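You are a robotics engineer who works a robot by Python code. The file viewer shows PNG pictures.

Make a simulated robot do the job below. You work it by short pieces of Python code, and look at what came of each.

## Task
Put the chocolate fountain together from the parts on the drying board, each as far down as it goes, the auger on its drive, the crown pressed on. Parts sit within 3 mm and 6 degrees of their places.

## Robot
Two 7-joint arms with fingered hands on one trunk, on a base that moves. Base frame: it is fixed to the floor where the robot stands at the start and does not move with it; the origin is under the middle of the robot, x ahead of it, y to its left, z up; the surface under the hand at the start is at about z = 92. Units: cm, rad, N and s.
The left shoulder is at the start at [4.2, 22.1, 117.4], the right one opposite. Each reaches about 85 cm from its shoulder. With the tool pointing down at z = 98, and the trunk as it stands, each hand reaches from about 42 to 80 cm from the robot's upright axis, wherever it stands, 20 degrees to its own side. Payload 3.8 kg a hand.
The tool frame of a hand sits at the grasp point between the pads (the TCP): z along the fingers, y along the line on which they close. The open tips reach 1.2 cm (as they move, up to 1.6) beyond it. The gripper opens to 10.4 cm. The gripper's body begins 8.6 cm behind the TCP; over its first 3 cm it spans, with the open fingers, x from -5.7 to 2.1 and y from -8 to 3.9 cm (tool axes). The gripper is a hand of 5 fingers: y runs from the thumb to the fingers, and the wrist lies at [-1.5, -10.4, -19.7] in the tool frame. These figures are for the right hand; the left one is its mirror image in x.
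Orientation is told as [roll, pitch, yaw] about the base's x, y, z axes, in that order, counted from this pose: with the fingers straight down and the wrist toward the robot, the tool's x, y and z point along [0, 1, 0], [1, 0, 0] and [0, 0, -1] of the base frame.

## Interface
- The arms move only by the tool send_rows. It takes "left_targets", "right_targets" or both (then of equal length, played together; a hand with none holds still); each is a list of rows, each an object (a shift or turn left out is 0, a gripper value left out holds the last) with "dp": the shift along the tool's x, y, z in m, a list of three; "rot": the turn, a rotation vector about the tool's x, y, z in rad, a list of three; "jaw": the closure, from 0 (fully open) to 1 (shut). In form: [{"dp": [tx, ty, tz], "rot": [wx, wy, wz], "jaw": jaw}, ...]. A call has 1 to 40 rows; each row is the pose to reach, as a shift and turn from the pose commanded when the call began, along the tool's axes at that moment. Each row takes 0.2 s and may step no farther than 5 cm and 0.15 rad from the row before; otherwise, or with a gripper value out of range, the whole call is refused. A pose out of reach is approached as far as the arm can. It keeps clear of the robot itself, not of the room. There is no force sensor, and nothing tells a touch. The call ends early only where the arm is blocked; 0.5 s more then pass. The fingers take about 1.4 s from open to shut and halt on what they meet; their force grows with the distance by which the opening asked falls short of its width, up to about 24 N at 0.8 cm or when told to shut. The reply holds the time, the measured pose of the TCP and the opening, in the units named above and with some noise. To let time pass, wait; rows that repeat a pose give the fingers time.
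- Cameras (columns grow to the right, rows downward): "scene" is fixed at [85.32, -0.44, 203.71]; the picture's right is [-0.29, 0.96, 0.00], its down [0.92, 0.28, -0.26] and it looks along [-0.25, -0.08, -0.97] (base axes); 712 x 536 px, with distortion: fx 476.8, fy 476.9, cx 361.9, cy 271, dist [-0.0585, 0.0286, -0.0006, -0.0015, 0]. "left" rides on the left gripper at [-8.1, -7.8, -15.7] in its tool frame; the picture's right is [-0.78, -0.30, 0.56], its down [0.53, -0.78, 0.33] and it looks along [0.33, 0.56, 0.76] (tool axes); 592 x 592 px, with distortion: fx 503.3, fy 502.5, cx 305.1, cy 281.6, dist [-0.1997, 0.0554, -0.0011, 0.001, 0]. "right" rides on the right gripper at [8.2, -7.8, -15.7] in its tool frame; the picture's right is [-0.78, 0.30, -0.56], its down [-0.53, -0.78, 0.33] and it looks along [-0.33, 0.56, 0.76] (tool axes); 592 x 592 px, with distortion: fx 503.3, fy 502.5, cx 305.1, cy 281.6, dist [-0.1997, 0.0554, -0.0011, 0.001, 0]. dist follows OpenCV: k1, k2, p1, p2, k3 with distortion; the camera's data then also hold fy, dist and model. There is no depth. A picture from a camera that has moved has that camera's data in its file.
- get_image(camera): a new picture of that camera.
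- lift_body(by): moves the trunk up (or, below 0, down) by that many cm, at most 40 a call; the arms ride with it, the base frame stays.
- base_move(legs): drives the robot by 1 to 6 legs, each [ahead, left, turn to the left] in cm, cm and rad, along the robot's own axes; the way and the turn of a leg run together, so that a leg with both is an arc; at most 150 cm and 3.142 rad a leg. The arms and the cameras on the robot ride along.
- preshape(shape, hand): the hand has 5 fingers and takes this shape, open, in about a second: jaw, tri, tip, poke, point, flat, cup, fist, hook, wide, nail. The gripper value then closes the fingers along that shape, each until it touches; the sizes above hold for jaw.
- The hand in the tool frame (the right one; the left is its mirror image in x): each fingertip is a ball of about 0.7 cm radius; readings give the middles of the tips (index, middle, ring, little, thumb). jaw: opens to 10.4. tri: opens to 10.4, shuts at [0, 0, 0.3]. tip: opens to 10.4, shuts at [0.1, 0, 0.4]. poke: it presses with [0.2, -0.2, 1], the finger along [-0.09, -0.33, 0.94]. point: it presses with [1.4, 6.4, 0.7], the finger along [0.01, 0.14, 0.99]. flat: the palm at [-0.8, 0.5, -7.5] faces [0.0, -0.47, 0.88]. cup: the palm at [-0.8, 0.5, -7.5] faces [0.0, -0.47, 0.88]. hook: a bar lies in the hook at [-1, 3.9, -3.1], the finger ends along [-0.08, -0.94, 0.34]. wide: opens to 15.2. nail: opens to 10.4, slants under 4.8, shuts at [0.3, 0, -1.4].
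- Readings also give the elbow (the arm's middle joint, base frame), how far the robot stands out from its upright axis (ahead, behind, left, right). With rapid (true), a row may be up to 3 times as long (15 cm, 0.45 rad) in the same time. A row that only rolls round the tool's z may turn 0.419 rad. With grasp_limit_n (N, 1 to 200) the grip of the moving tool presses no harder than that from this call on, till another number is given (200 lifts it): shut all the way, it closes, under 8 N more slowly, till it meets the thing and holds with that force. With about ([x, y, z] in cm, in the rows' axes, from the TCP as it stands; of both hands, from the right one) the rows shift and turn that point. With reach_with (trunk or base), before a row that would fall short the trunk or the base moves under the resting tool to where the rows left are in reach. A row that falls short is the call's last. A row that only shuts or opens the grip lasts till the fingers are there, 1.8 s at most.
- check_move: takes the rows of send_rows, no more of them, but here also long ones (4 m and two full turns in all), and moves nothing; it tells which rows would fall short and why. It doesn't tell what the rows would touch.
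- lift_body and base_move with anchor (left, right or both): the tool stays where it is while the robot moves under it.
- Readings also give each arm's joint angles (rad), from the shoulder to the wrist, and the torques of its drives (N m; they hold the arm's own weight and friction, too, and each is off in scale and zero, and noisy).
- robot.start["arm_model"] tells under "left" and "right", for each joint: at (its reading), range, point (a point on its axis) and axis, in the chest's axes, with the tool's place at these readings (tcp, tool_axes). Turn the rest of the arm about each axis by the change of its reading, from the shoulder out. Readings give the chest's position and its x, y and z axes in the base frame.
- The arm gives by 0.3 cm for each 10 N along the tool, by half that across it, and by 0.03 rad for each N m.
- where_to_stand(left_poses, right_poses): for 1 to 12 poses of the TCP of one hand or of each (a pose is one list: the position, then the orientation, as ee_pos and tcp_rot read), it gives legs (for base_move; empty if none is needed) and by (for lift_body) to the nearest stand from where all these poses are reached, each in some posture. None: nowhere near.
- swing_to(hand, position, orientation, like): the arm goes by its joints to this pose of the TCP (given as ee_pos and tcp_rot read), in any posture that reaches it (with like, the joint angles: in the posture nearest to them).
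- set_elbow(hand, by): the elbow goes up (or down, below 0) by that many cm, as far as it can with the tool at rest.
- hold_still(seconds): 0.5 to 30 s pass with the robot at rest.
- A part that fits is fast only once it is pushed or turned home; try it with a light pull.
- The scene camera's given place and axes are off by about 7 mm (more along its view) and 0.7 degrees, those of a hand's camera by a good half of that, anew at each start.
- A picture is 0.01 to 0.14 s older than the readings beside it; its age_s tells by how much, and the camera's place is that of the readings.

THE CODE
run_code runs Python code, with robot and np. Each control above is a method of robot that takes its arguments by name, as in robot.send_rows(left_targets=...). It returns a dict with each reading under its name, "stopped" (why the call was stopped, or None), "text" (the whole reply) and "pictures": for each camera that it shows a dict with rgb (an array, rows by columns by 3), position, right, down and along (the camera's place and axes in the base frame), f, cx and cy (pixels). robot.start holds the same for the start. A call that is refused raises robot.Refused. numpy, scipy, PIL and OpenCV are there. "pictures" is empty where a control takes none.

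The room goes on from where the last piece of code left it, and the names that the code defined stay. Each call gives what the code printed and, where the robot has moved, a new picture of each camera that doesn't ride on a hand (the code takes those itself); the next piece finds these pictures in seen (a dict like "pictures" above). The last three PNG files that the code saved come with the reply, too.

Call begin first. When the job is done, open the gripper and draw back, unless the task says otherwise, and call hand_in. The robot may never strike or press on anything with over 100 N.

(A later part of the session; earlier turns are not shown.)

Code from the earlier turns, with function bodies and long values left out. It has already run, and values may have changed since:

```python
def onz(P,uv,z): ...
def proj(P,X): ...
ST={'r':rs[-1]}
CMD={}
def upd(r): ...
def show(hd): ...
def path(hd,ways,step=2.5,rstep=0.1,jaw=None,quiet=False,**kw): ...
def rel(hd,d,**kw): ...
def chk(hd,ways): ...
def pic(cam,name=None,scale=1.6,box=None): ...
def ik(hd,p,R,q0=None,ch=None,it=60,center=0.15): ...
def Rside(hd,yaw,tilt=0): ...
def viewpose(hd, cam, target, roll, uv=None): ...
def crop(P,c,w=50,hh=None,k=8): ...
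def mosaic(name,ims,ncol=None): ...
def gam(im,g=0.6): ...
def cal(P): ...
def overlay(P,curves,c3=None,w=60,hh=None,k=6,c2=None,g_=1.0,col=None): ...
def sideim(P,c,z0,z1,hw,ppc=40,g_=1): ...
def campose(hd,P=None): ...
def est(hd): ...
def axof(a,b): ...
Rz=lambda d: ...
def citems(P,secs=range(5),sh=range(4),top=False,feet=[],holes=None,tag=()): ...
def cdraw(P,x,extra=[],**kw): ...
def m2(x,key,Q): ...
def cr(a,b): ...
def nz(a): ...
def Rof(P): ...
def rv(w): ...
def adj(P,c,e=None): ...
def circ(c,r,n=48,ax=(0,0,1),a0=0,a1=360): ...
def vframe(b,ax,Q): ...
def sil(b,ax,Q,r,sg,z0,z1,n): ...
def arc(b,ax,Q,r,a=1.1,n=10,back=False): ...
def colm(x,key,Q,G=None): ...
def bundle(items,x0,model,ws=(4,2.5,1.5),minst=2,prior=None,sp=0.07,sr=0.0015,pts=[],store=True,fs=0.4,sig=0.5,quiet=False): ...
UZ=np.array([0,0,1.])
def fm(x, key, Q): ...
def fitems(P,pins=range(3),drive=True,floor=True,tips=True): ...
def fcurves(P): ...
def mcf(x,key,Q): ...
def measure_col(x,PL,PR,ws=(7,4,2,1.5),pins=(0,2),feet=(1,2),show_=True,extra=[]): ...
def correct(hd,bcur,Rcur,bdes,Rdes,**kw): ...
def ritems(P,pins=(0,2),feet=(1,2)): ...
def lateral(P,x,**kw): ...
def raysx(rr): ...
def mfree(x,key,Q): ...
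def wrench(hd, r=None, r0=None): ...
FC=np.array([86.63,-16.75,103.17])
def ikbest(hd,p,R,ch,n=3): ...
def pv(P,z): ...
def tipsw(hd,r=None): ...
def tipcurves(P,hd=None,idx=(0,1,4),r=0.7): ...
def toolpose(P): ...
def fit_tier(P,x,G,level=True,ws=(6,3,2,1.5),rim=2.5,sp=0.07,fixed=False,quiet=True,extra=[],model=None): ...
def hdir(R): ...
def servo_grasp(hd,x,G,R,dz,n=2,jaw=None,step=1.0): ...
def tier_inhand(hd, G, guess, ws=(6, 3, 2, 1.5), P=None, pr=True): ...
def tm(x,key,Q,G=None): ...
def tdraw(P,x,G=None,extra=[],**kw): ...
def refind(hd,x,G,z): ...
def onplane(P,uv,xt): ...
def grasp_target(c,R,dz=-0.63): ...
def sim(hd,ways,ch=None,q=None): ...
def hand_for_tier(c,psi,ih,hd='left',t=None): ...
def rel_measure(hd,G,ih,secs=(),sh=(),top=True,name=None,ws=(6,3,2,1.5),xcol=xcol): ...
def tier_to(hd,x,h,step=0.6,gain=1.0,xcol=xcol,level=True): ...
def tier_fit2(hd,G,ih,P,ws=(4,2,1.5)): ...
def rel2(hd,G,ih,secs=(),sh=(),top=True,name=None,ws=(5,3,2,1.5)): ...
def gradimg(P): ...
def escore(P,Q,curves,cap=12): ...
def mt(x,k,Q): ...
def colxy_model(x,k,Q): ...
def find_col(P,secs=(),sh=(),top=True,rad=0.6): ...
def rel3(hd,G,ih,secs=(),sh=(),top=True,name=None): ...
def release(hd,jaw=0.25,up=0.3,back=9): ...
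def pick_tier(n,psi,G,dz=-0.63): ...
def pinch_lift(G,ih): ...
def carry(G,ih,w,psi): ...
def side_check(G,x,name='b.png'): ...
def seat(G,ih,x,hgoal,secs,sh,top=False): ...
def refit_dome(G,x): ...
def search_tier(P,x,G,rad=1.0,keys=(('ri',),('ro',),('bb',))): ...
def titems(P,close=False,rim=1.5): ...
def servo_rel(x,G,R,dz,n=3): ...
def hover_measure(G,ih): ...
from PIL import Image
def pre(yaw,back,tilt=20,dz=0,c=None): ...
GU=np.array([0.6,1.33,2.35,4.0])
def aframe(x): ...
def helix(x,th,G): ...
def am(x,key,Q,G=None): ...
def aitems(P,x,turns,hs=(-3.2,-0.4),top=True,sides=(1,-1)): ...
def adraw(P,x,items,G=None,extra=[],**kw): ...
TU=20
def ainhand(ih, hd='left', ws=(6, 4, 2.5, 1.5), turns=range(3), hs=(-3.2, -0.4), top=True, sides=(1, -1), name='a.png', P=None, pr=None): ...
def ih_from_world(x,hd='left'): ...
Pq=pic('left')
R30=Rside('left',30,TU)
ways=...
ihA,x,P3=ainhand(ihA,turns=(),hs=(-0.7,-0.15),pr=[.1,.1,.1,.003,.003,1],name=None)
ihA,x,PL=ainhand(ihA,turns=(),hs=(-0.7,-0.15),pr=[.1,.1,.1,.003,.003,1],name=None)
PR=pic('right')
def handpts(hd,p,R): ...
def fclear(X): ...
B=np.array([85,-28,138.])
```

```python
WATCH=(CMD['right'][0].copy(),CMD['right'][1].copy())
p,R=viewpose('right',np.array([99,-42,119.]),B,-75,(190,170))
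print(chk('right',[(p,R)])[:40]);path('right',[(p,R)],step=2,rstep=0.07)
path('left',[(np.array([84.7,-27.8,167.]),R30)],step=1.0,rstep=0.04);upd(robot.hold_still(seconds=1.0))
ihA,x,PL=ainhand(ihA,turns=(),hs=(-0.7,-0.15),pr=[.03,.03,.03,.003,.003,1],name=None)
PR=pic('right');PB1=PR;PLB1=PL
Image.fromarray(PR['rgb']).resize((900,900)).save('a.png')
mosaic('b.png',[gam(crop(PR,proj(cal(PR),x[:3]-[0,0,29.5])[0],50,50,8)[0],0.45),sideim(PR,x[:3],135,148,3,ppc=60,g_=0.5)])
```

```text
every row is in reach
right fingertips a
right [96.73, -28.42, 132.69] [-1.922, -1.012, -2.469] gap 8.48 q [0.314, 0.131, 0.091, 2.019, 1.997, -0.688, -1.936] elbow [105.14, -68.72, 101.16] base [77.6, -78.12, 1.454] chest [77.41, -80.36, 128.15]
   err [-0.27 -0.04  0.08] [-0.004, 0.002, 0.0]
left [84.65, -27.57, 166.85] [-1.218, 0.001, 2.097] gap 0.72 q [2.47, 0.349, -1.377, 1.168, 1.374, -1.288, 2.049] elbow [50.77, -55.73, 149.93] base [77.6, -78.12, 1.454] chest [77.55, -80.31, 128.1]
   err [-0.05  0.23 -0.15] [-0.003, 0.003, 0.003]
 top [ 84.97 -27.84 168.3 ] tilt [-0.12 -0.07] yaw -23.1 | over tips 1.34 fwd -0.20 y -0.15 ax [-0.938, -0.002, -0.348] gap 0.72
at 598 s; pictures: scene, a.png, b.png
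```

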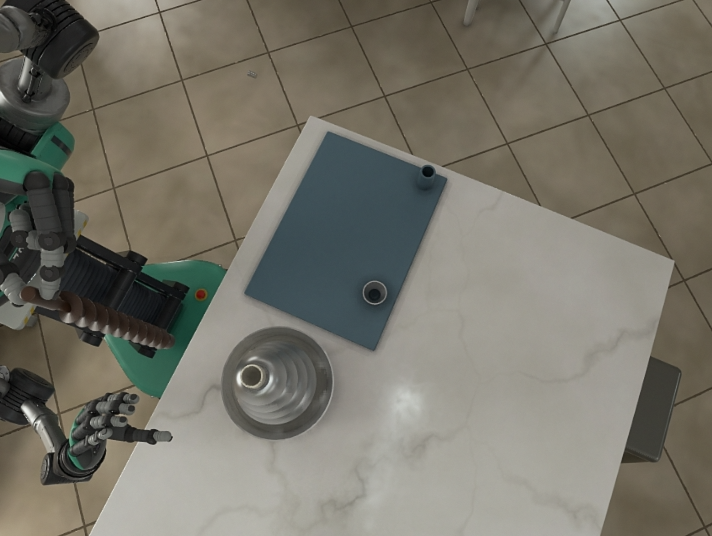

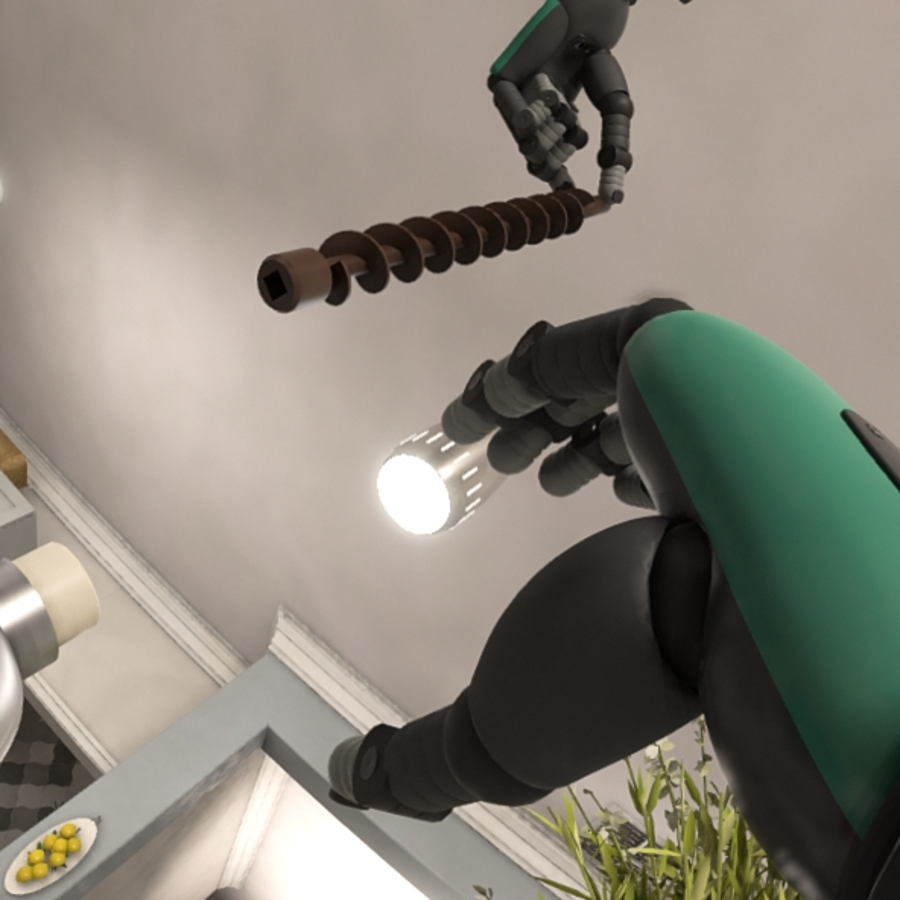

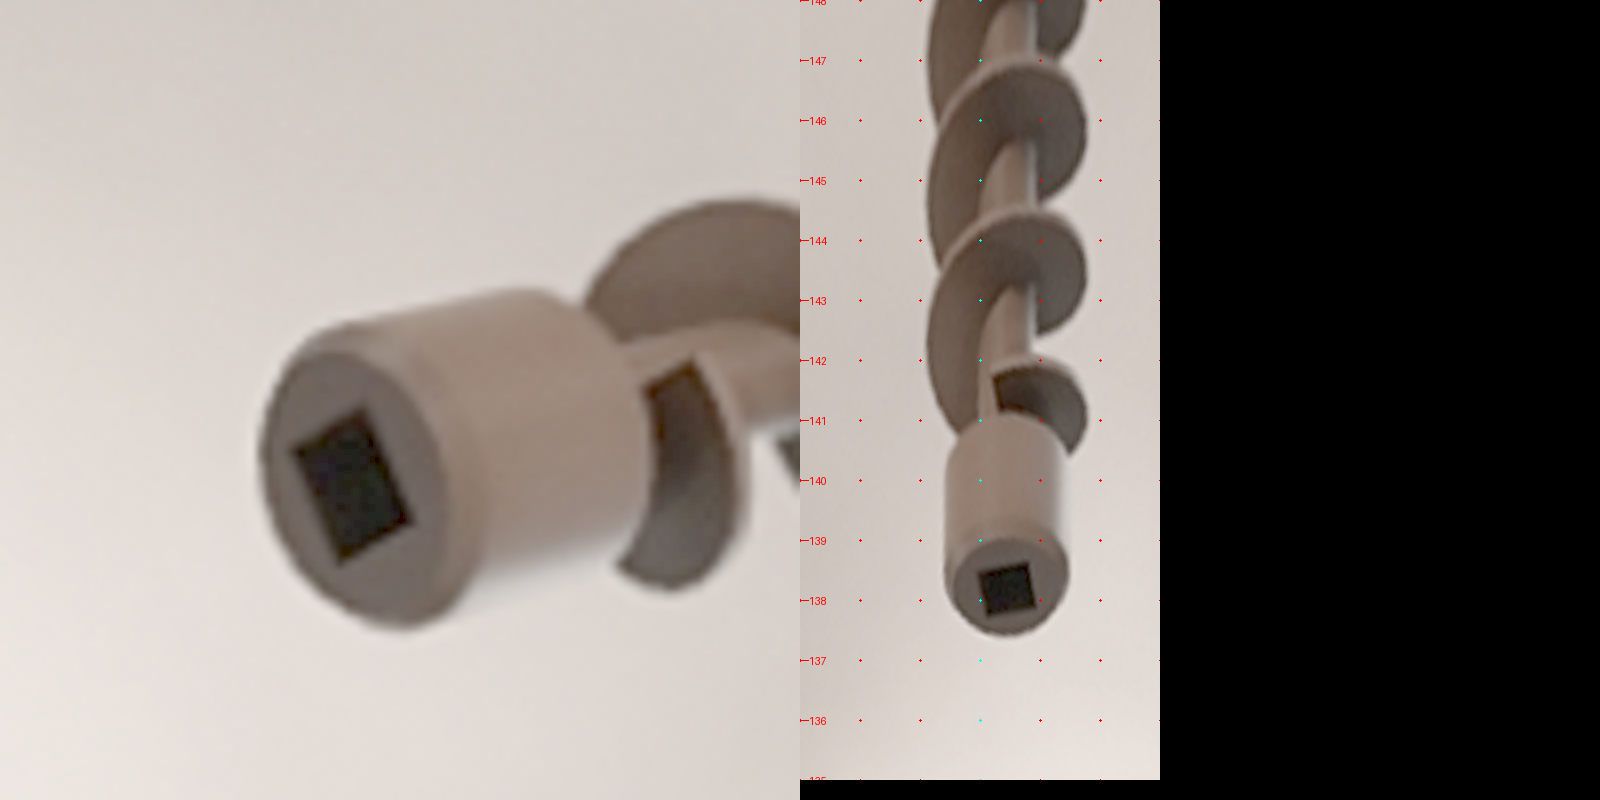

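```python
c=proj(cal(PR),x[:3]-[0,0,29.5])[0];x0_,y0_=int(round(c[0]))-50,int(round(c[1]))-50
cs=[((u+.5)/8-.5+x0_,(v+.5)/8-.5+y0_) for u,v in [(291,449),(365,405),(415,521),(340,566)]]
W=np.array([onz(cal(PR),uv,138.25) for uv in cs]);print(W,W.mean(0))
e=np.roll(W,-1,0)-W;print(np.linalg.norm(e,axis=1),np.degrees(np.arctan2(e[:,1],e[:,0]))%90)
GU2=dict(L=30.0,rhub=1.04,sq=0.425,dpsi=0.)
def am2(x,key,Q,G=None,H=None):
    H=H or GU2;k=key[0];t,R=aframe(x);ax=R[:,2];b=t-H['L']*ax
    if k=='hub':return sil(b,ax,Q,H['rhub'],key[1],0.4,1.8,8)
    if k=='sq':
        Rk=R@Rz(H['dpsi']+90*key[1]);return b+np.c_[np.full(7,H['sq']),np.linspace(-0.3,0.3,7),np.zeros(7)]@Rk.T
    return am(x,key,Q,G)
xx=x.copy();bt=W.mean(0);xx[3:5]=(x[:2]-bt[:2])/30
psi0=np.mean(np.degrees(np.arctan2(e[:,1],e[:,0]))%90);GU2['dpsi']=psi0-xx[5];print(psi0,GU2)
def allitems(PL,PR,x,sq=True,tR=range(0,10),tL=range(4,9)):
    its=aitems(PL,x,(),hs=(-0.7,-0.15))+aitems(PL,x,tL,hs=None,top=False)+aitems(PR,x,tR,hs=None,top=False)+[(PR,('hub',s_),'abs') for s_ in(1,-1)]
    if sq:its+=[(PR,('sq',i),'abs') for i in range(4)]
    return its
its=allitems(PL,PR,xx)
mdl=lambda z,k,Q:am2(z[:6],k,Q,GU,dict(L=z[6],rhub=z[7],sq=z[8],dpsi=z[9]))
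z=bundle(its,np.r_[xx,30,1.04,0.425,GU2['dpsi']],mdl,ws=(5,3,2,1.5),prior=lambda z:np.r_[(z[6]-30)/0.1,(z[5]-xx[5])/5])
print('tilt',np.degrees(z[3:5]),'socket yaw',(z[5]+z[9])%90,'bottom',z[:3]-z[6]*axof(z[3],z[4]))
cur=lambda P:[np.vstack([mdl(z,k,cal(P)) for P_,k,_ in its if P_ is P])]
mosaic('a.png',[overlay(PL,cur(PL),c2=(220,460),w=150,hh=130,k=3,g_=0.7),overlay(PR,cur(PR),c2=(290,165),w=140,hh=70,k=4,g_=0.6)])
```

```text
[[ 84.66 -27.34 138.25]
 [ 85.11 -28.05 138.25]
 [ 85.83 -27.61 138.25]
 [ 85.38 -26.89 138.25]] [ 85.24 -27.47 138.25]
[0.84 0.84 0.85 0.86] [32.72 31.39 31.38 32.3 ]
31.948691605178272 {'L': 30.0, 'rhub': 1.04, 'sq': 0.425, 'dpsi': np.float64(55.06628667483517)}
bundle [85.137, -27.528, 168.051, -0.006, 0.005, -9.258, 29.998, 1.037, 0.431, 41.405] 
  sd [0.063, 0.072, 0.062, 0.001, 0.002, 1.166, 0.022, 0.01, 0.006, 2.068] n 300 med 0.19
tilt [-0.37  0.29] socket yaw 32.14689156075554 bottom [ 85.33 -27.68 138.05]
at 598 s; pictures: none, as the robot has not moved
```

```python
mosaic('c.png',[overlay(PL,cur(PL),c2=(220,460),w=150,hh=130,k=3,g_=0.7),overlay(PR,cur(PR),c2=(290,165),w=140,hh=70,k=3,g_=0.6)])
GU2=dict(L=30.0,rhub=z[7],sq=z[8],dpsi=z[9]);xA=z[:6].copy()
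p_,R_=campose('left',PL);t_,Rw_=aframe(xA);ihA=(R_.T@(t_-p_),R_.T@Rw_);print(ihA[0],ihA[1][:,2])
for yw in (0,10,20):
    Ry=Rside('left',yw,TU);w=[(np.r_[FC[:2]-0.3*hdir(Ry)[:2],161.5],Ry)]
    print(yw,chk('left',w)[:150].split('\n')[0]);q=sim('left',w)
    print('  down',chk('left',w+[(w[0][0]-[0,0,30],Rside('left',0,TU))])[:150].split('\n')[0]);sim('left',w+[(w[0][0]-[0,0,30],Rside('left',0,TU))])
```

```text
[-1.17 -0.1   0.06] [-0.94  0.01 -0.35]
0 every row is in reach
  sim: worst mg 0.43 err 0.00 q [ 2.17  0.12 -1.06  0.46  1.74 -1.09  1.04] elbow [ 57.88 -49.92 144.94] min elbow z 145
  down every row is in reach
  sim: worst mg 0.43 err 0.00 q [ 1.52  0.66 -1.21  1.54  1.37 -0.59  1.47] elbow [ 43.23 -47.47 127.12] min elbow z 127
10 every row is in reach
  sim: worst mg 0.58 err 0.00 q [ 2.16  0.24 -1.18  0.76  1.57 -1.02  1.4 ] elbow [ 54.65 -49.59 144.51] min elbow z 145
  down every row is in reach
  sim: worst mg 0.58 err 0.00 q [ 1.55  0.67 -1.25  1.54  1.39 -0.57  1.48] elbow [ 43.03 -47.55 127.68] min elbow z 128
20 every row is in reach
  sim: worst mg 0.57 err 0.00 q [ 2.21  0.27 -1.28  0.9   1.4  -1.03  1.7 ] elbow [ 53.84 -50.21 145.31] min elbow z 145
  down every row is in reach
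  sim: worst mg 0.57 err 0.00 q [ 1.57  0.68 -1.29  1.54  1.4  -0.55  1.49] elbow [ 42.87 -47.63 128.23] min elbow z 128
at 598 s; pictures: scene, c.png
```

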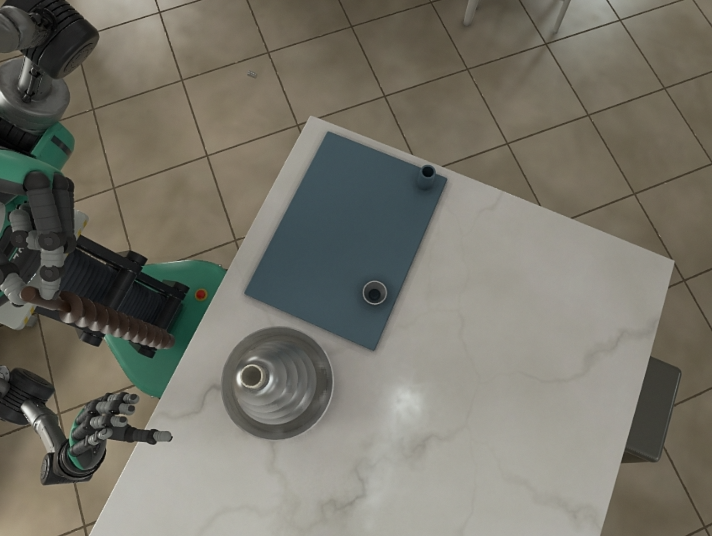

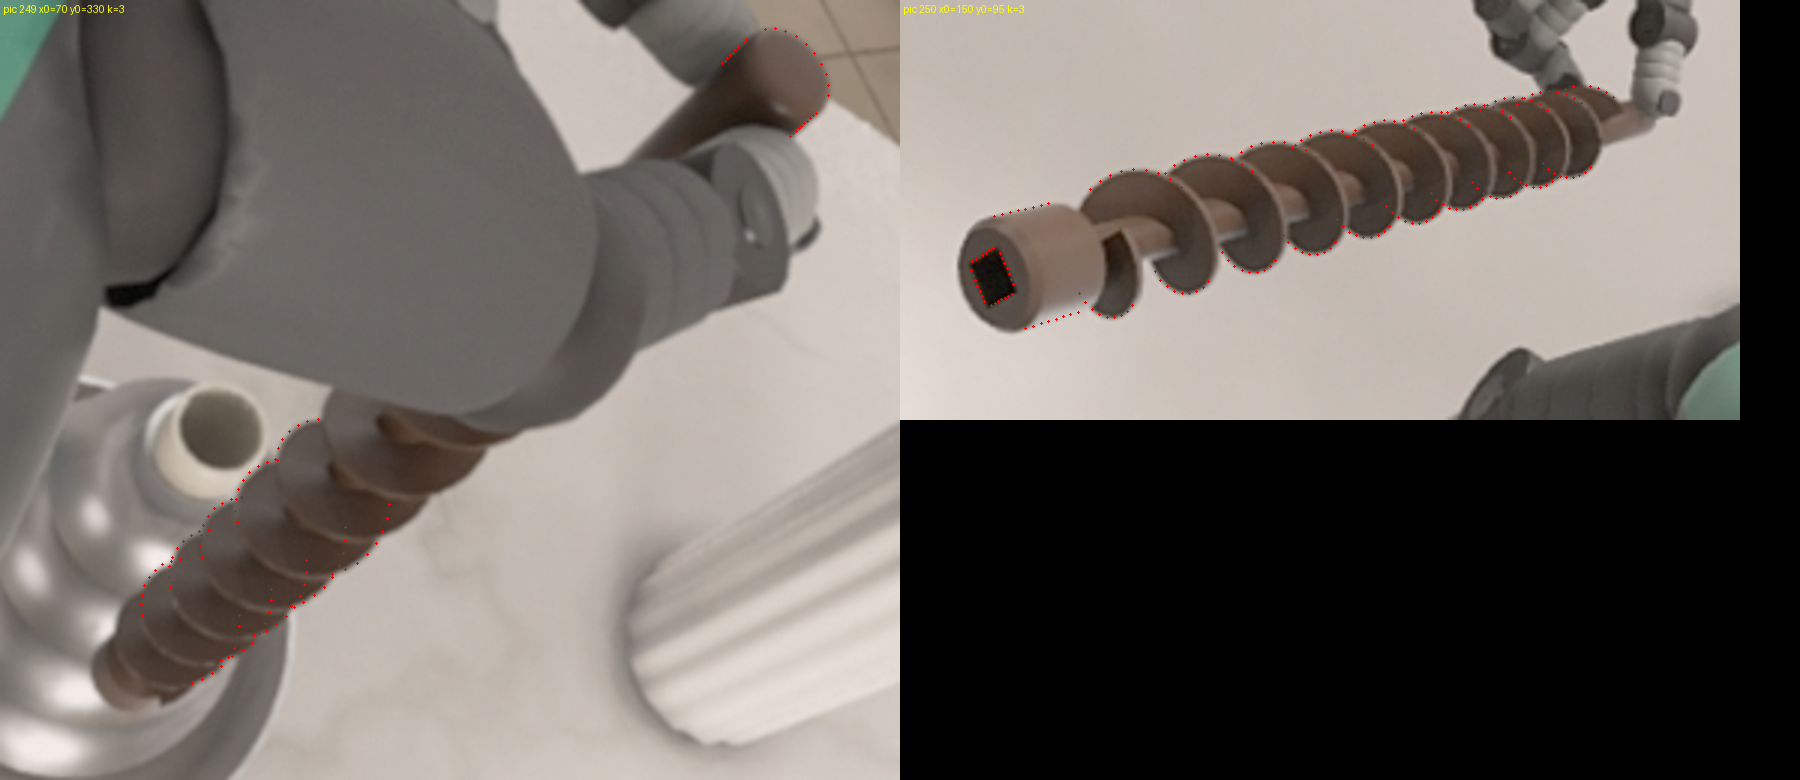

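```python
CTOP=np.r_[FC[:2],FC[2]+27.5]
p,R=viewpose('right',np.array([104,-43,134.]),CTOP,-55,(150,235))
X=handpts('right',p,R);print('clear',fclear(X),np.linalg.norm(X[:,:2]-FC[:2],axis=1).min(),p)
# left first: over the column, high
Ry=Rside('left',0.3,TU)
def hand_for_auger(ih,Rh,bottom):
    return bottom+GU2['L']*(Rh@ih[1][:,2])-Rh@ih[0]
ph=hand_for_auger(ihA,Ry,CTOP+[0,0,1.6]);print(ph)
w=[(np.array([85.5,-23,164.]),Rside('left',15,TU)),(ph+[0,0,1.0],Ry),(ph,Ry)]
t1=chk('left',w);print(t1[:40])
if 'every row' in t1: path('left',w,step=0.8,rstep=0.03)
t2=chk('right',[(p,R)]);print(t2[:40])
if 'every row' in t2: path('right',[(p,R)],step=2,rstep=0.07)
upd(robot.hold_still(seconds=1.0))
PL=pic('left');PR=pic('right')
def w2x(t,Rw):
    ax=Rw[:,2];a,b=ax[0]/ax[2],ax[1]/ax[2];R0=aframe(np.r_[t,a,b,0])[1];M=R0.T@Rw
    return np.r_[t,a,b,np.degrees(np.arctan2(M[1,0],M[0,0]))]
p_,R_=est('left');xA=w2x(p_+R_@ihA[0],R_@ihA[1]);print(xA)
mosaic('a.png',[overlay(PL,[circ(CTOP,1.7,30)],c3=CTOP,w=70,k=5,g_=0.7),overlay(PR,[circ(CTOP,1.7,30)],c3=CTOP+[0,0,4],w=120,k=3,g_=0.7)])
```

```text
clear 12.478806211920679 8.99023663280075 [100.31 -24.   133.76]
[ 85.97 -16.47 161.19]
every row is in reach
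left fingertips at
left [85.98, -16.32, 160.97] [-1.22, 0.001, 1.578] gap 0.64 q [2.155, 0.131, -1.061, 0.475, 1.733, -1.086, 1.042] elbow [57.65, -49.41, 144.87] base [77.6, -78.12, 1.454] chest [77.47, -80.33, 128.12]
   err [ 0.01  0.15 -0.22] [-0.001, 0.002, 0.002]
every row is in reach
right fingertips a
right [100.18, -24.08, 133.89] [-0.576, -0.819, 2.681] gap 8.48 q [0.853, 0.813, -0.267, 1.89, 1.457, -0.801, -0.565] elbow [122.56, -64.21, 116.08] base [77.6, -78.12, 1.454] chest [77.42, -80.34, 128.14]
   err [-0.13 -0.08  0.13] [-0.0, 0.001, -0.005]
[ 86.43 -16.36 162.23  -0.01   0.01 -38.91]
at 606 s; pictures: scene, a.png
```

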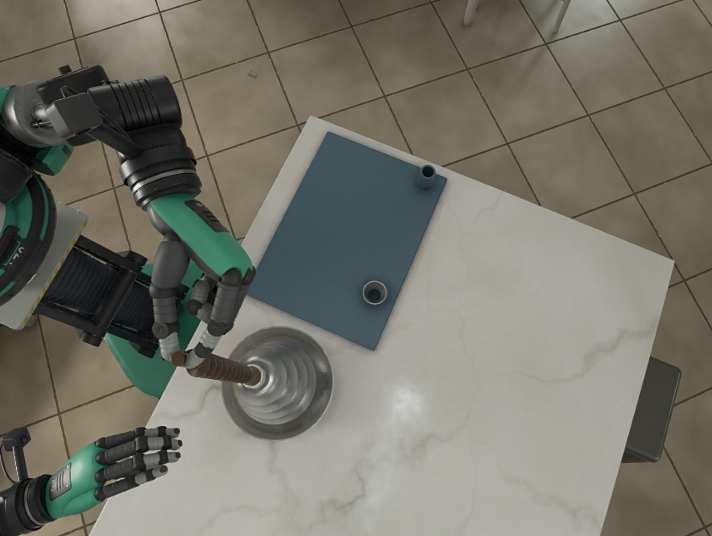

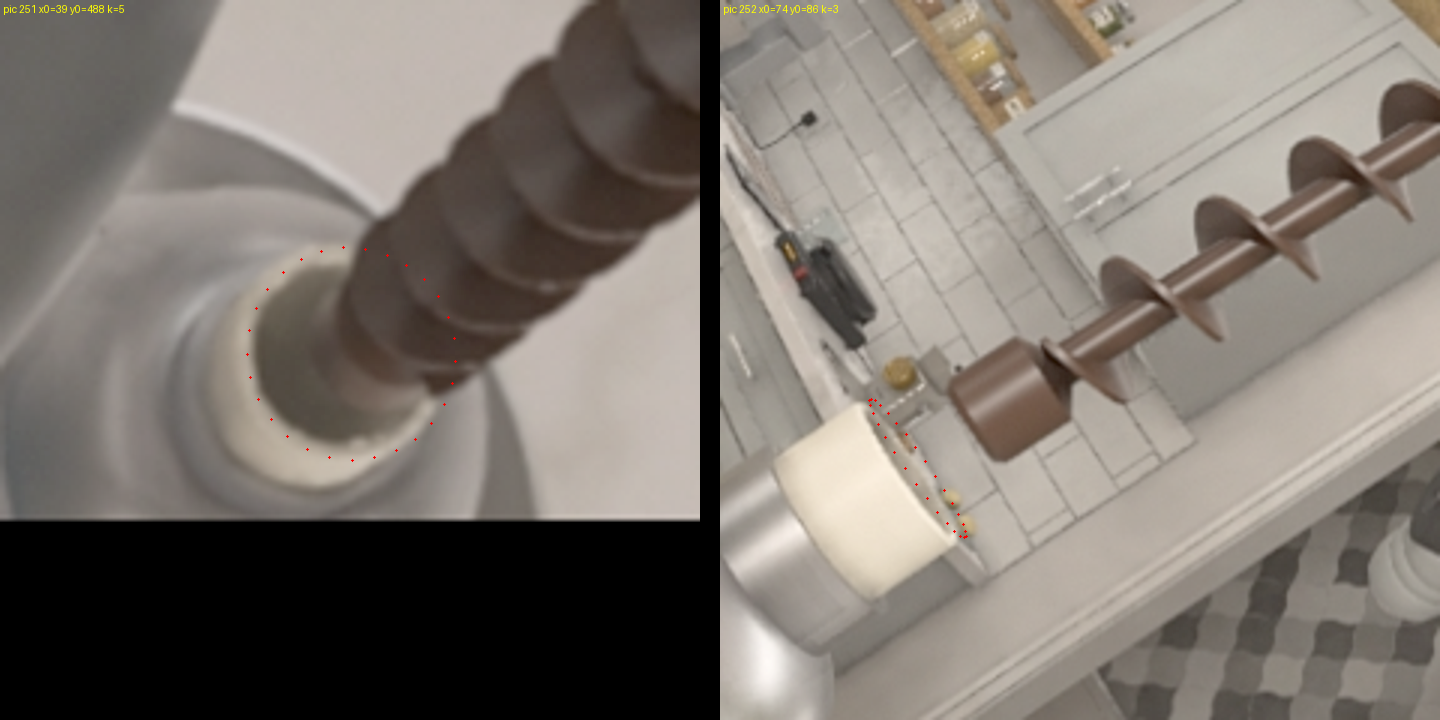

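```python
def am3(z,key,Q):
    k=key[0];c=np.r_[FC[:2],FC[2]+z[6]]
    if k=='cs':return sil(c,UZ,Q,1.70,key[1],-1.8,-0.3,8)
    if k=='ci':return arc(c,UZ,Q,1.47,1.5,14)
    if k=='cf':return arc(c,UZ,Q,1.6,1.1,10)
    return am2(z[:6],key,Q)
def ameasure(ih,name='a.png',hub=True,PL=None,PR=None,zt=27.4):
    PL=PL or pic('left');PR=PR or pic('right')
    p_,R_=campose('left',PL);x0=w2x(p_+R_@ih[0],R_@ih[1])
    dep=x0[2]-CTOP[2]   # length above the column top
    nmax=int(min(10,(dep-GU[3]-2.5)/GU[2]));nmin=max(0,int((dep-14-GU[3])/GU[2]))
    its=aitems(PL,x0,(),hs=(-0.7,-0.15))+aitems(PL,x0,range(4,min(nmax,9)),hs=None,top=False)+aitems(PR,x0,range(nmin,nmax),hs=None,top=False)
    if hub:its+=[(PR,('hub',s_),'abs') for s_ in(1,-1)]
    its+=[(PR,('cs',1),'abs'),(PR,('cs',-1),'abs'),(PR,('cf',),'abs')]
    if dep>22:its+=[(PL,('ci',),'abs')]
    z0=np.r_[x0,zt];z=bundle(its,z0,am3,ws=(5,3,2,1.5),sp=0.12,sr=0.003,quiet=True,prior=lambda z:np.r_[(z[6]-zt)/0.1,(z[5]-x0[5])/5,(z[3:5]-x0[3:5])/0.02])
    Q=cal(PL);p2=Q['position'];ax=axof(z[3],z[4]);b=z[:3]-30*ax;hc=FC[2]+z[6];at=z[:3]-ax*(z[2]-hc)/ax[2]
    print('t %.0f'%ST['r']['t'],'top off',z[:2]-FC[:2],'at rim',at[:2]-FC[:2],'tilt',np.degrees(z[3:5]),'top over col %.2f'%(z[2]-hc),'ZT %.2f'%z[6],'socket yaw %.1f'%((z[5]+GU2['dpsi']+45)%90-45),'gap',ST['r']['left_finger_gap'],'e',np.round(PL['e'][:3],2),np.round(PR['e'][:3],2))
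    cur=lambda P:[np.vstack([am3(z,k,cal(P)) for P_,k,_ in its if P_ is P])]
    if name:mosaic(name,[overlay(PL,cur(PL),c2=(210,460),w=150,hh=130,k=3,g_=0.7),overlay(PR,cur(PR),c3=CTOP+[0,0,5],w=140,hh=130,k=3,g_=0.7)])
    return z,at,PL,PR
z,at,PL,PR=ameasure(ihA,PL=PL,PR=PR)
```

```text
t 606 top off [0.09 0.37] at rim [ 0.08 -0.22] tilt [0.01 1.07] top over col 31.48 ZT 27.44 socket yaw -2.2 gap 0.58 e [ 0.1  -0.   -0.13] [0.08 0.   0.08]
at 606 s; pictures: a.png
```

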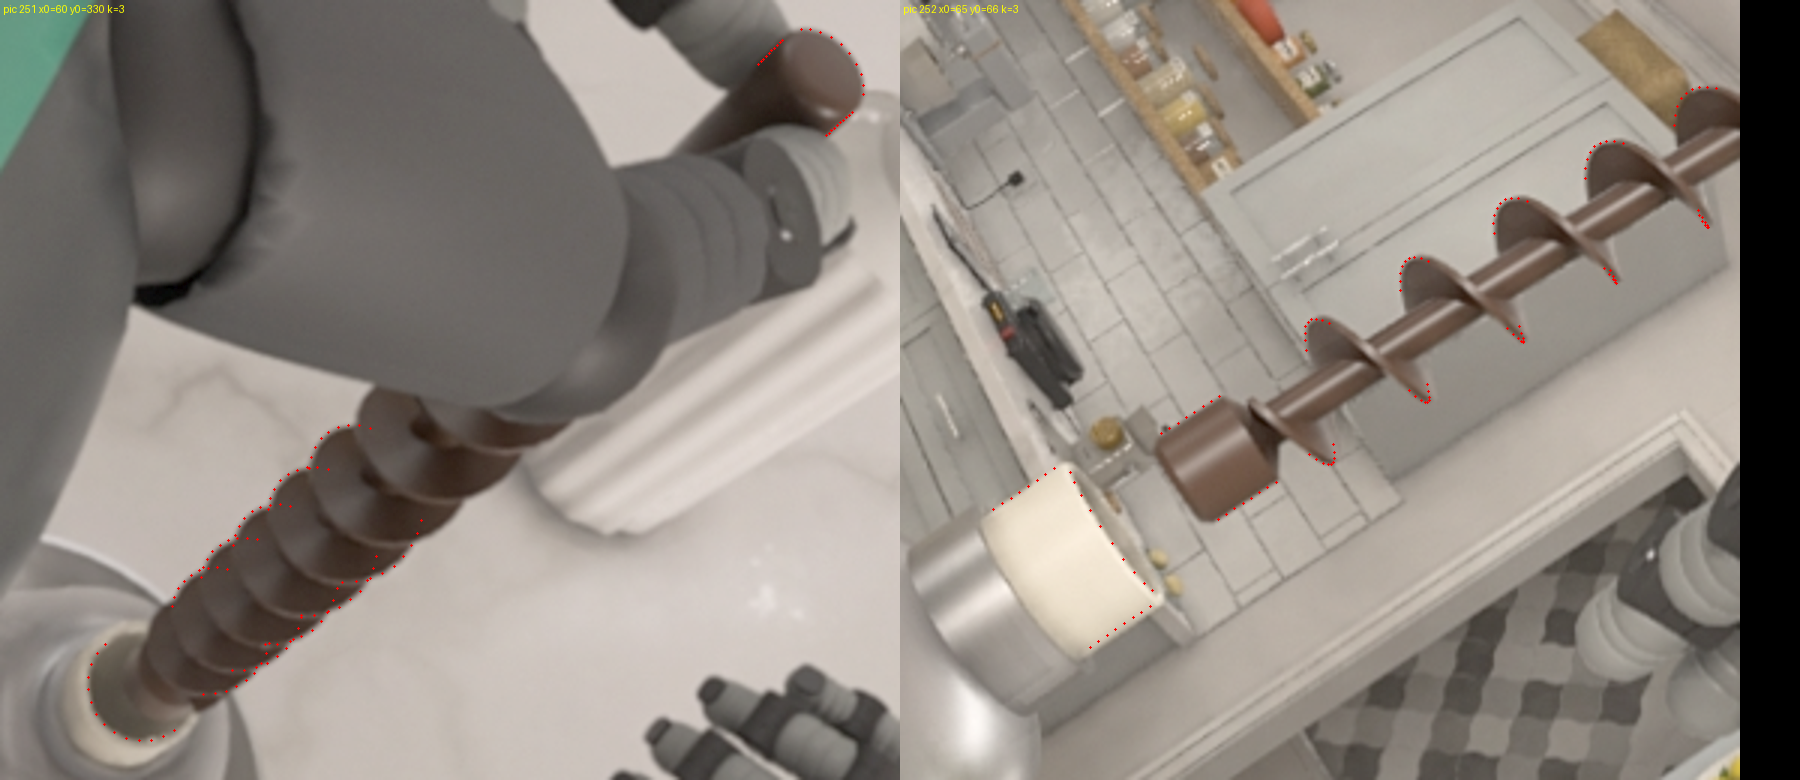

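```python
def aupdate(z,PL):
    p_,R_=campose('left',PL);t_,Rw_=aframe(z[:6]);return R_.T@(t_-p_),R_.T@Rw_
def amove(z,dz,level=1.0,dyaw=0,step=0.8):
    ax=axof(z[3],z[4]);D=Rz(dyaw)@rv(level*np.cross(ax,UZ));pm,_=est('left');p,Rc=CMD['left']
    hc=FC[2]+z[6];at=z[:3]-ax*(z[2]-hc)/ax[2];tgt=np.r_[FC[:2],at[2]]
    pn=tgt+D@(pm-at)+(p-pm)
    path('left',[(pn,D@Rc),(pn-[0,0,dz],D@Rc)],step=step,rstep=0.02,quiet=True)
ihA=aupdate(z,PL)
amove(z,2.3)
z,at,PL,PR=ameasure(ihA);ihA=aupdate(z,PL);print(ST['r']['left_fingertips'])
```

```text
t 608 top off [ 0.04 -0.05] at rim [-0.15 -0.23] tilt [0.37 0.36] top over col 29.17 ZT 27.39 socket yaw -4.1 gap 0.58 e [ 0.06  0.01 -0.04] [ 0.1  -0.03  0.05]
[[-0.07, 1.0, 0.39], [0.86, -0.15, -5.91], [2.49, -0.41, -6.53], [3.7, -0.53, -6.99], [-0.14, -1.31, 0.3]]
at 608 s; pictures: scene, a.png
```

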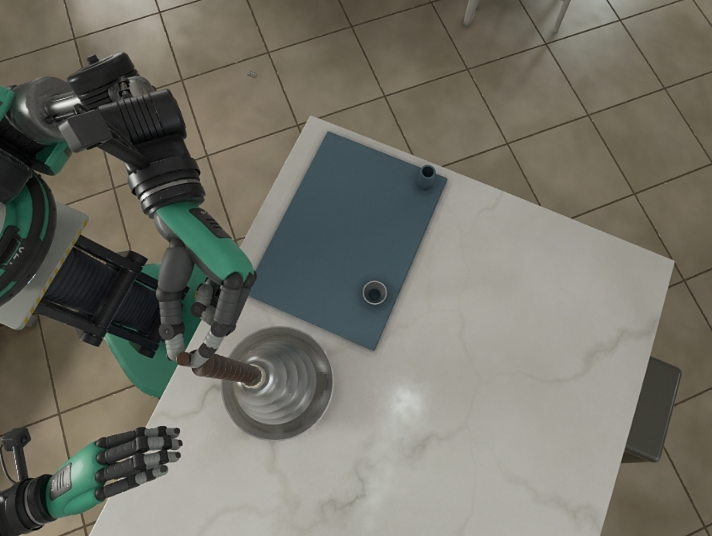

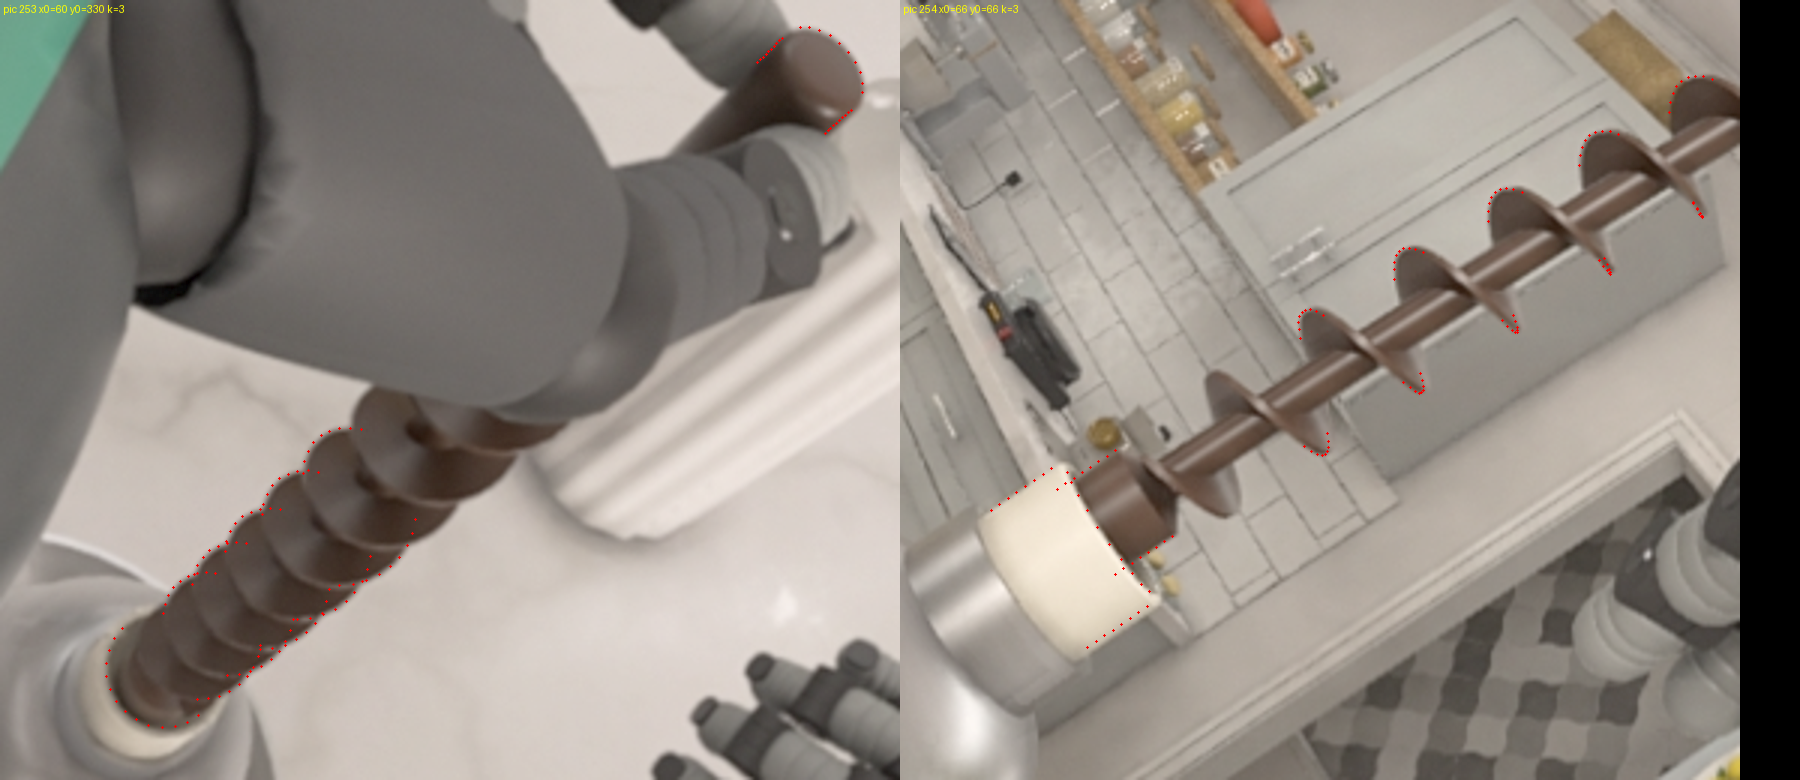

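```python
rel('left',(0.12,0.2,-0.2),step=0.2,quiet=True)
z,at,PL,PR=ameasure(ihA);ihA=aupdate(z,PL);r0=ST['r']
```

```text
t 608 top off [0.07 0.16] at rim [-0.01  0.44] tilt [ 0.15 -0.54] top over col 28.92 ZT 27.44 socket yaw -10.8 gap 0.57 e [ 0.15 -0.   -0.14] [ 0.1  -0.04  0.08]
at 608 s; pictures: scene, a.png
```

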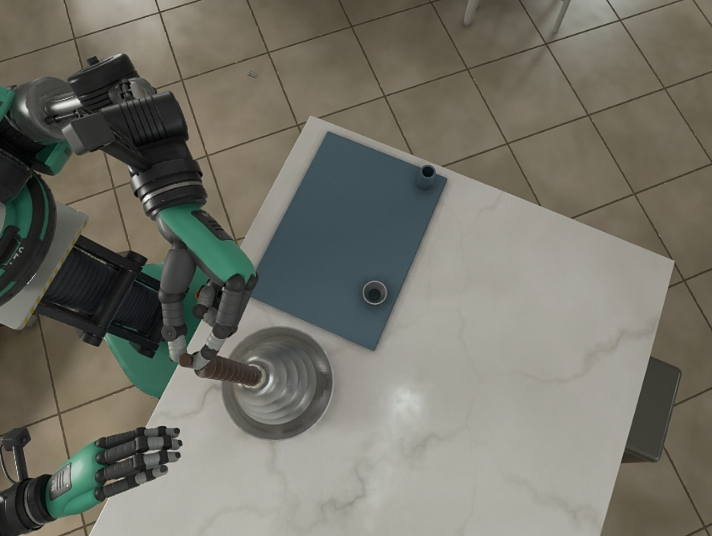

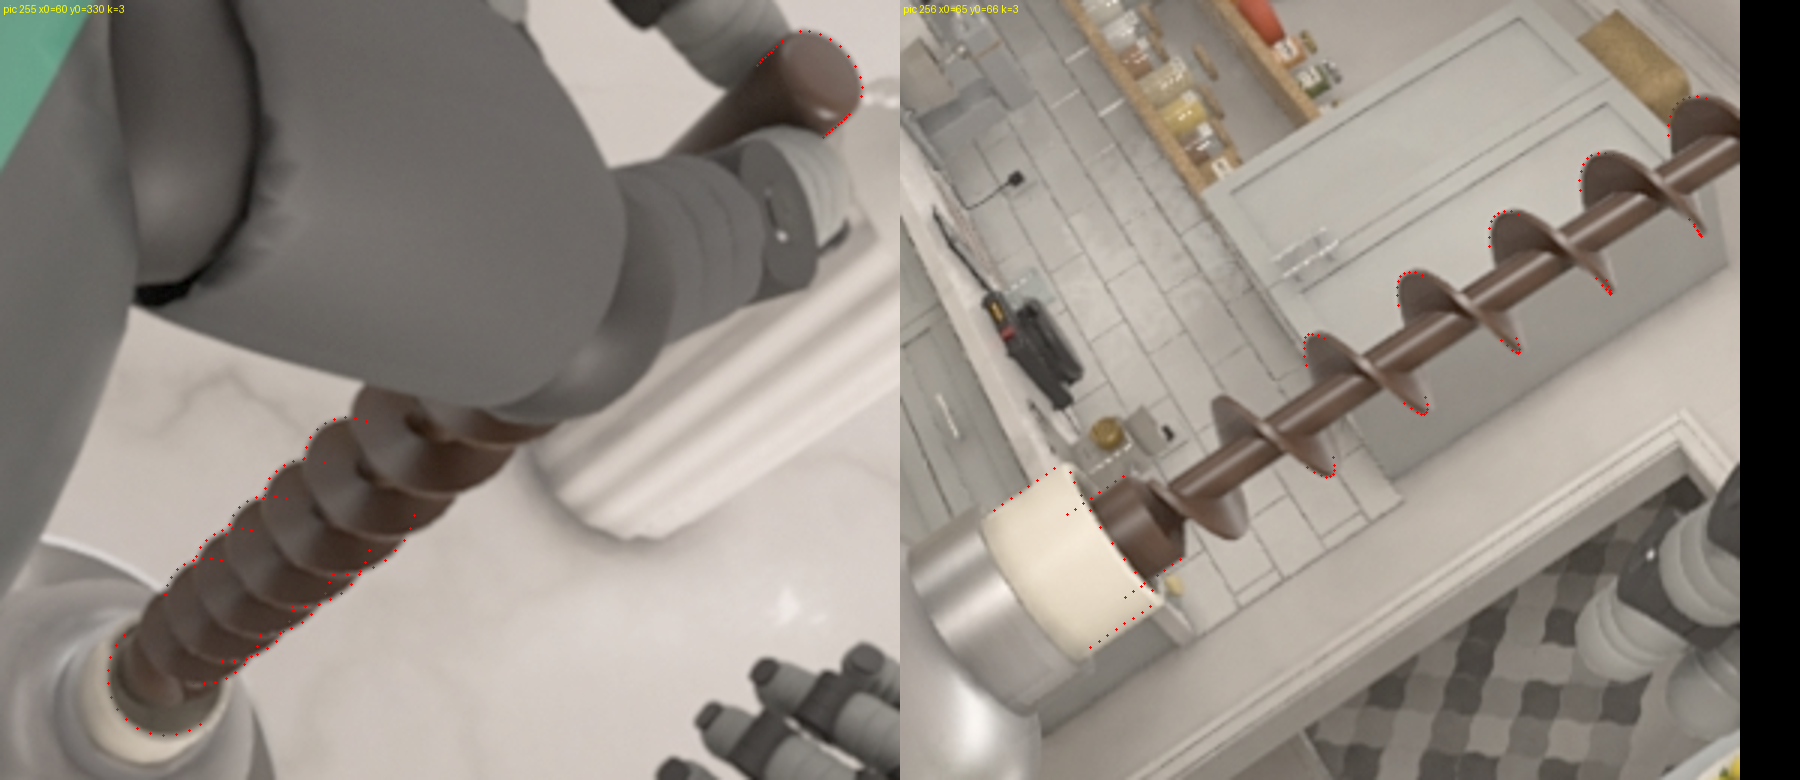

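```python
for i in range(3):
    upd(robot.hold_still(seconds=0.8))
    z,at,PL,PR=ameasure(ihA,name='a.png' if i==2 else None)
ihA=aupdate(z,PL);r0=ST['r']
```

```text
t 609 top off [0.04 0.14] at rim [-0.    0.42] tilt [ 0.1  -0.56] top over col 28.89 ZT 27.47 socket yaw -14.9 gap 0.57 e [ 0.18  0.01 -0.19] [0.06 0.   0.1 ]
t 610 top off [0.03 0.13] at rim [-0.01  0.43] tilt [ 0.07 -0.58] top over col 28.89 ZT 27.47 socket yaw -15.4 gap 0.57 e [ 0.18  0.02 -0.2 ] [0.06 0.02 0.1 ]
t 611 top off [0.06 0.16] at rim [0.   0.44] tilt [ 0.11 -0.55] top over col 28.95 ZT 27.43 socket yaw -6.6 gap 0.57 e [ 0.13 -0.01 -0.12] [0.05 0.03 0.07]
at 611 s; pictures: scene, a.png
```

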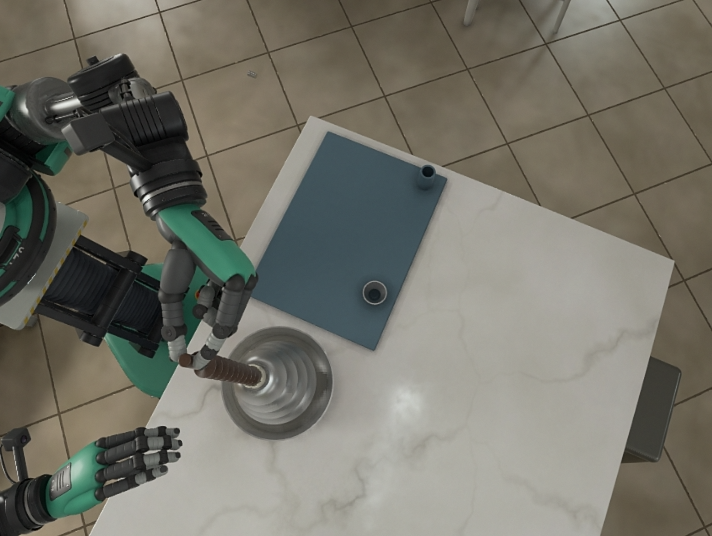

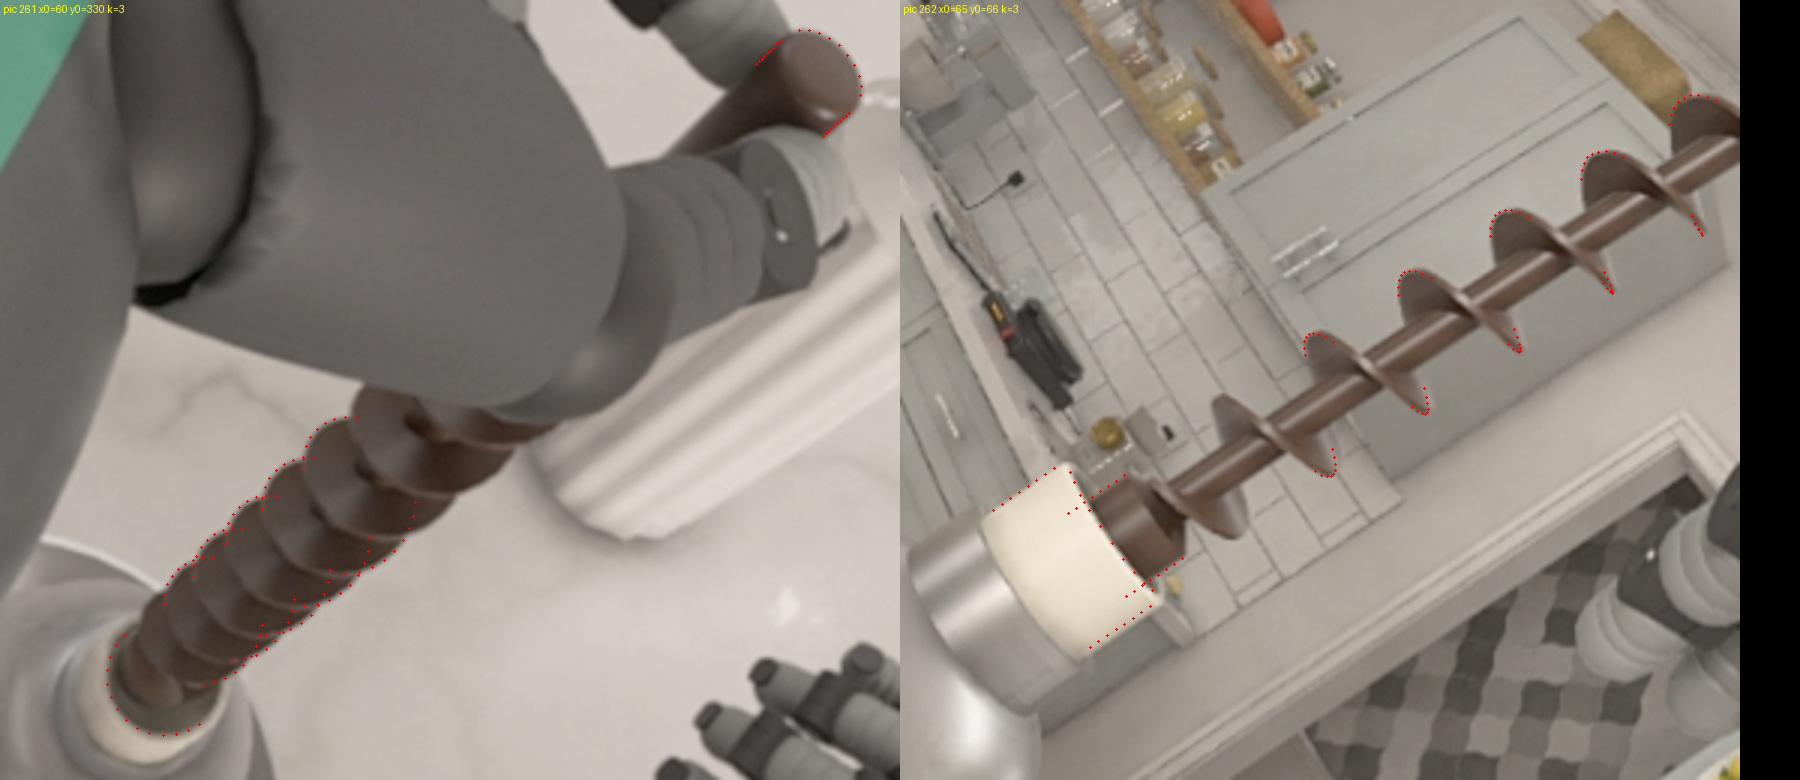

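```python
for i in range(4):
    amove(z,0.0,level=0.8)
    upd(robot.hold_still(seconds=0.6))
    z,at,PL,PR=ameasure(ihA);ihA=aupdate(z,PL)
    if np.linalg.norm(at[:2]-FC[:2])<0.09 and np.linalg.norm(z[:2]-FC[:2])<0.25:break
r0=ST['r'];show('left')
```

```text
t 612 top off [ 0.05 -0.01] at rim [-0.   0.4] tilt [ 0.1  -0.81] top over col 28.92 ZT 27.42 socket yaw -3.3 gap 0.57 e [ 0.1   0.01 -0.08] [ 0.07 -0.    0.06]
t 613 top off [ 0.05 -0.17] at rim [-0.03 -0.27] tilt [0.15 0.21] top over col 28.93 ZT 27.46 socket yaw -12.2 gap 0.58 e [ 0.18  0.05 -0.2 ] [ 0.1  -0.03  0.11]
t 614 top off [0.01 0.01] at rim [-0.07 -0.18] tilt [0.15 0.38] top over col 28.92 ZT 27.43 socket yaw -8.4 gap 0.58 e [ 0.15  0.03 -0.12] [ 0.08 -0.01  0.07]
t 615 top off [-0.01  0.17] at rim [-0.13  0.05] tilt [0.25 0.23] top over col 28.98 ZT 27.41 socket yaw -5.8 gap 0.58 e [ 0.14  0.01 -0.06] [0.07 0.01 0.05]
left [85.92, -16.54, 158.62] [-1.226, -0.007, 1.577] gap 0.58 q [2.082, 0.276, -1.138, 0.757, 1.747, -1.005, 1.164] elbow [53.73, -48.28, 142.29] base [77.6, -78.12, 1.454] chest [77.43, -80.35, 128.13]
at 615 s; pictures: scene, a.png
```

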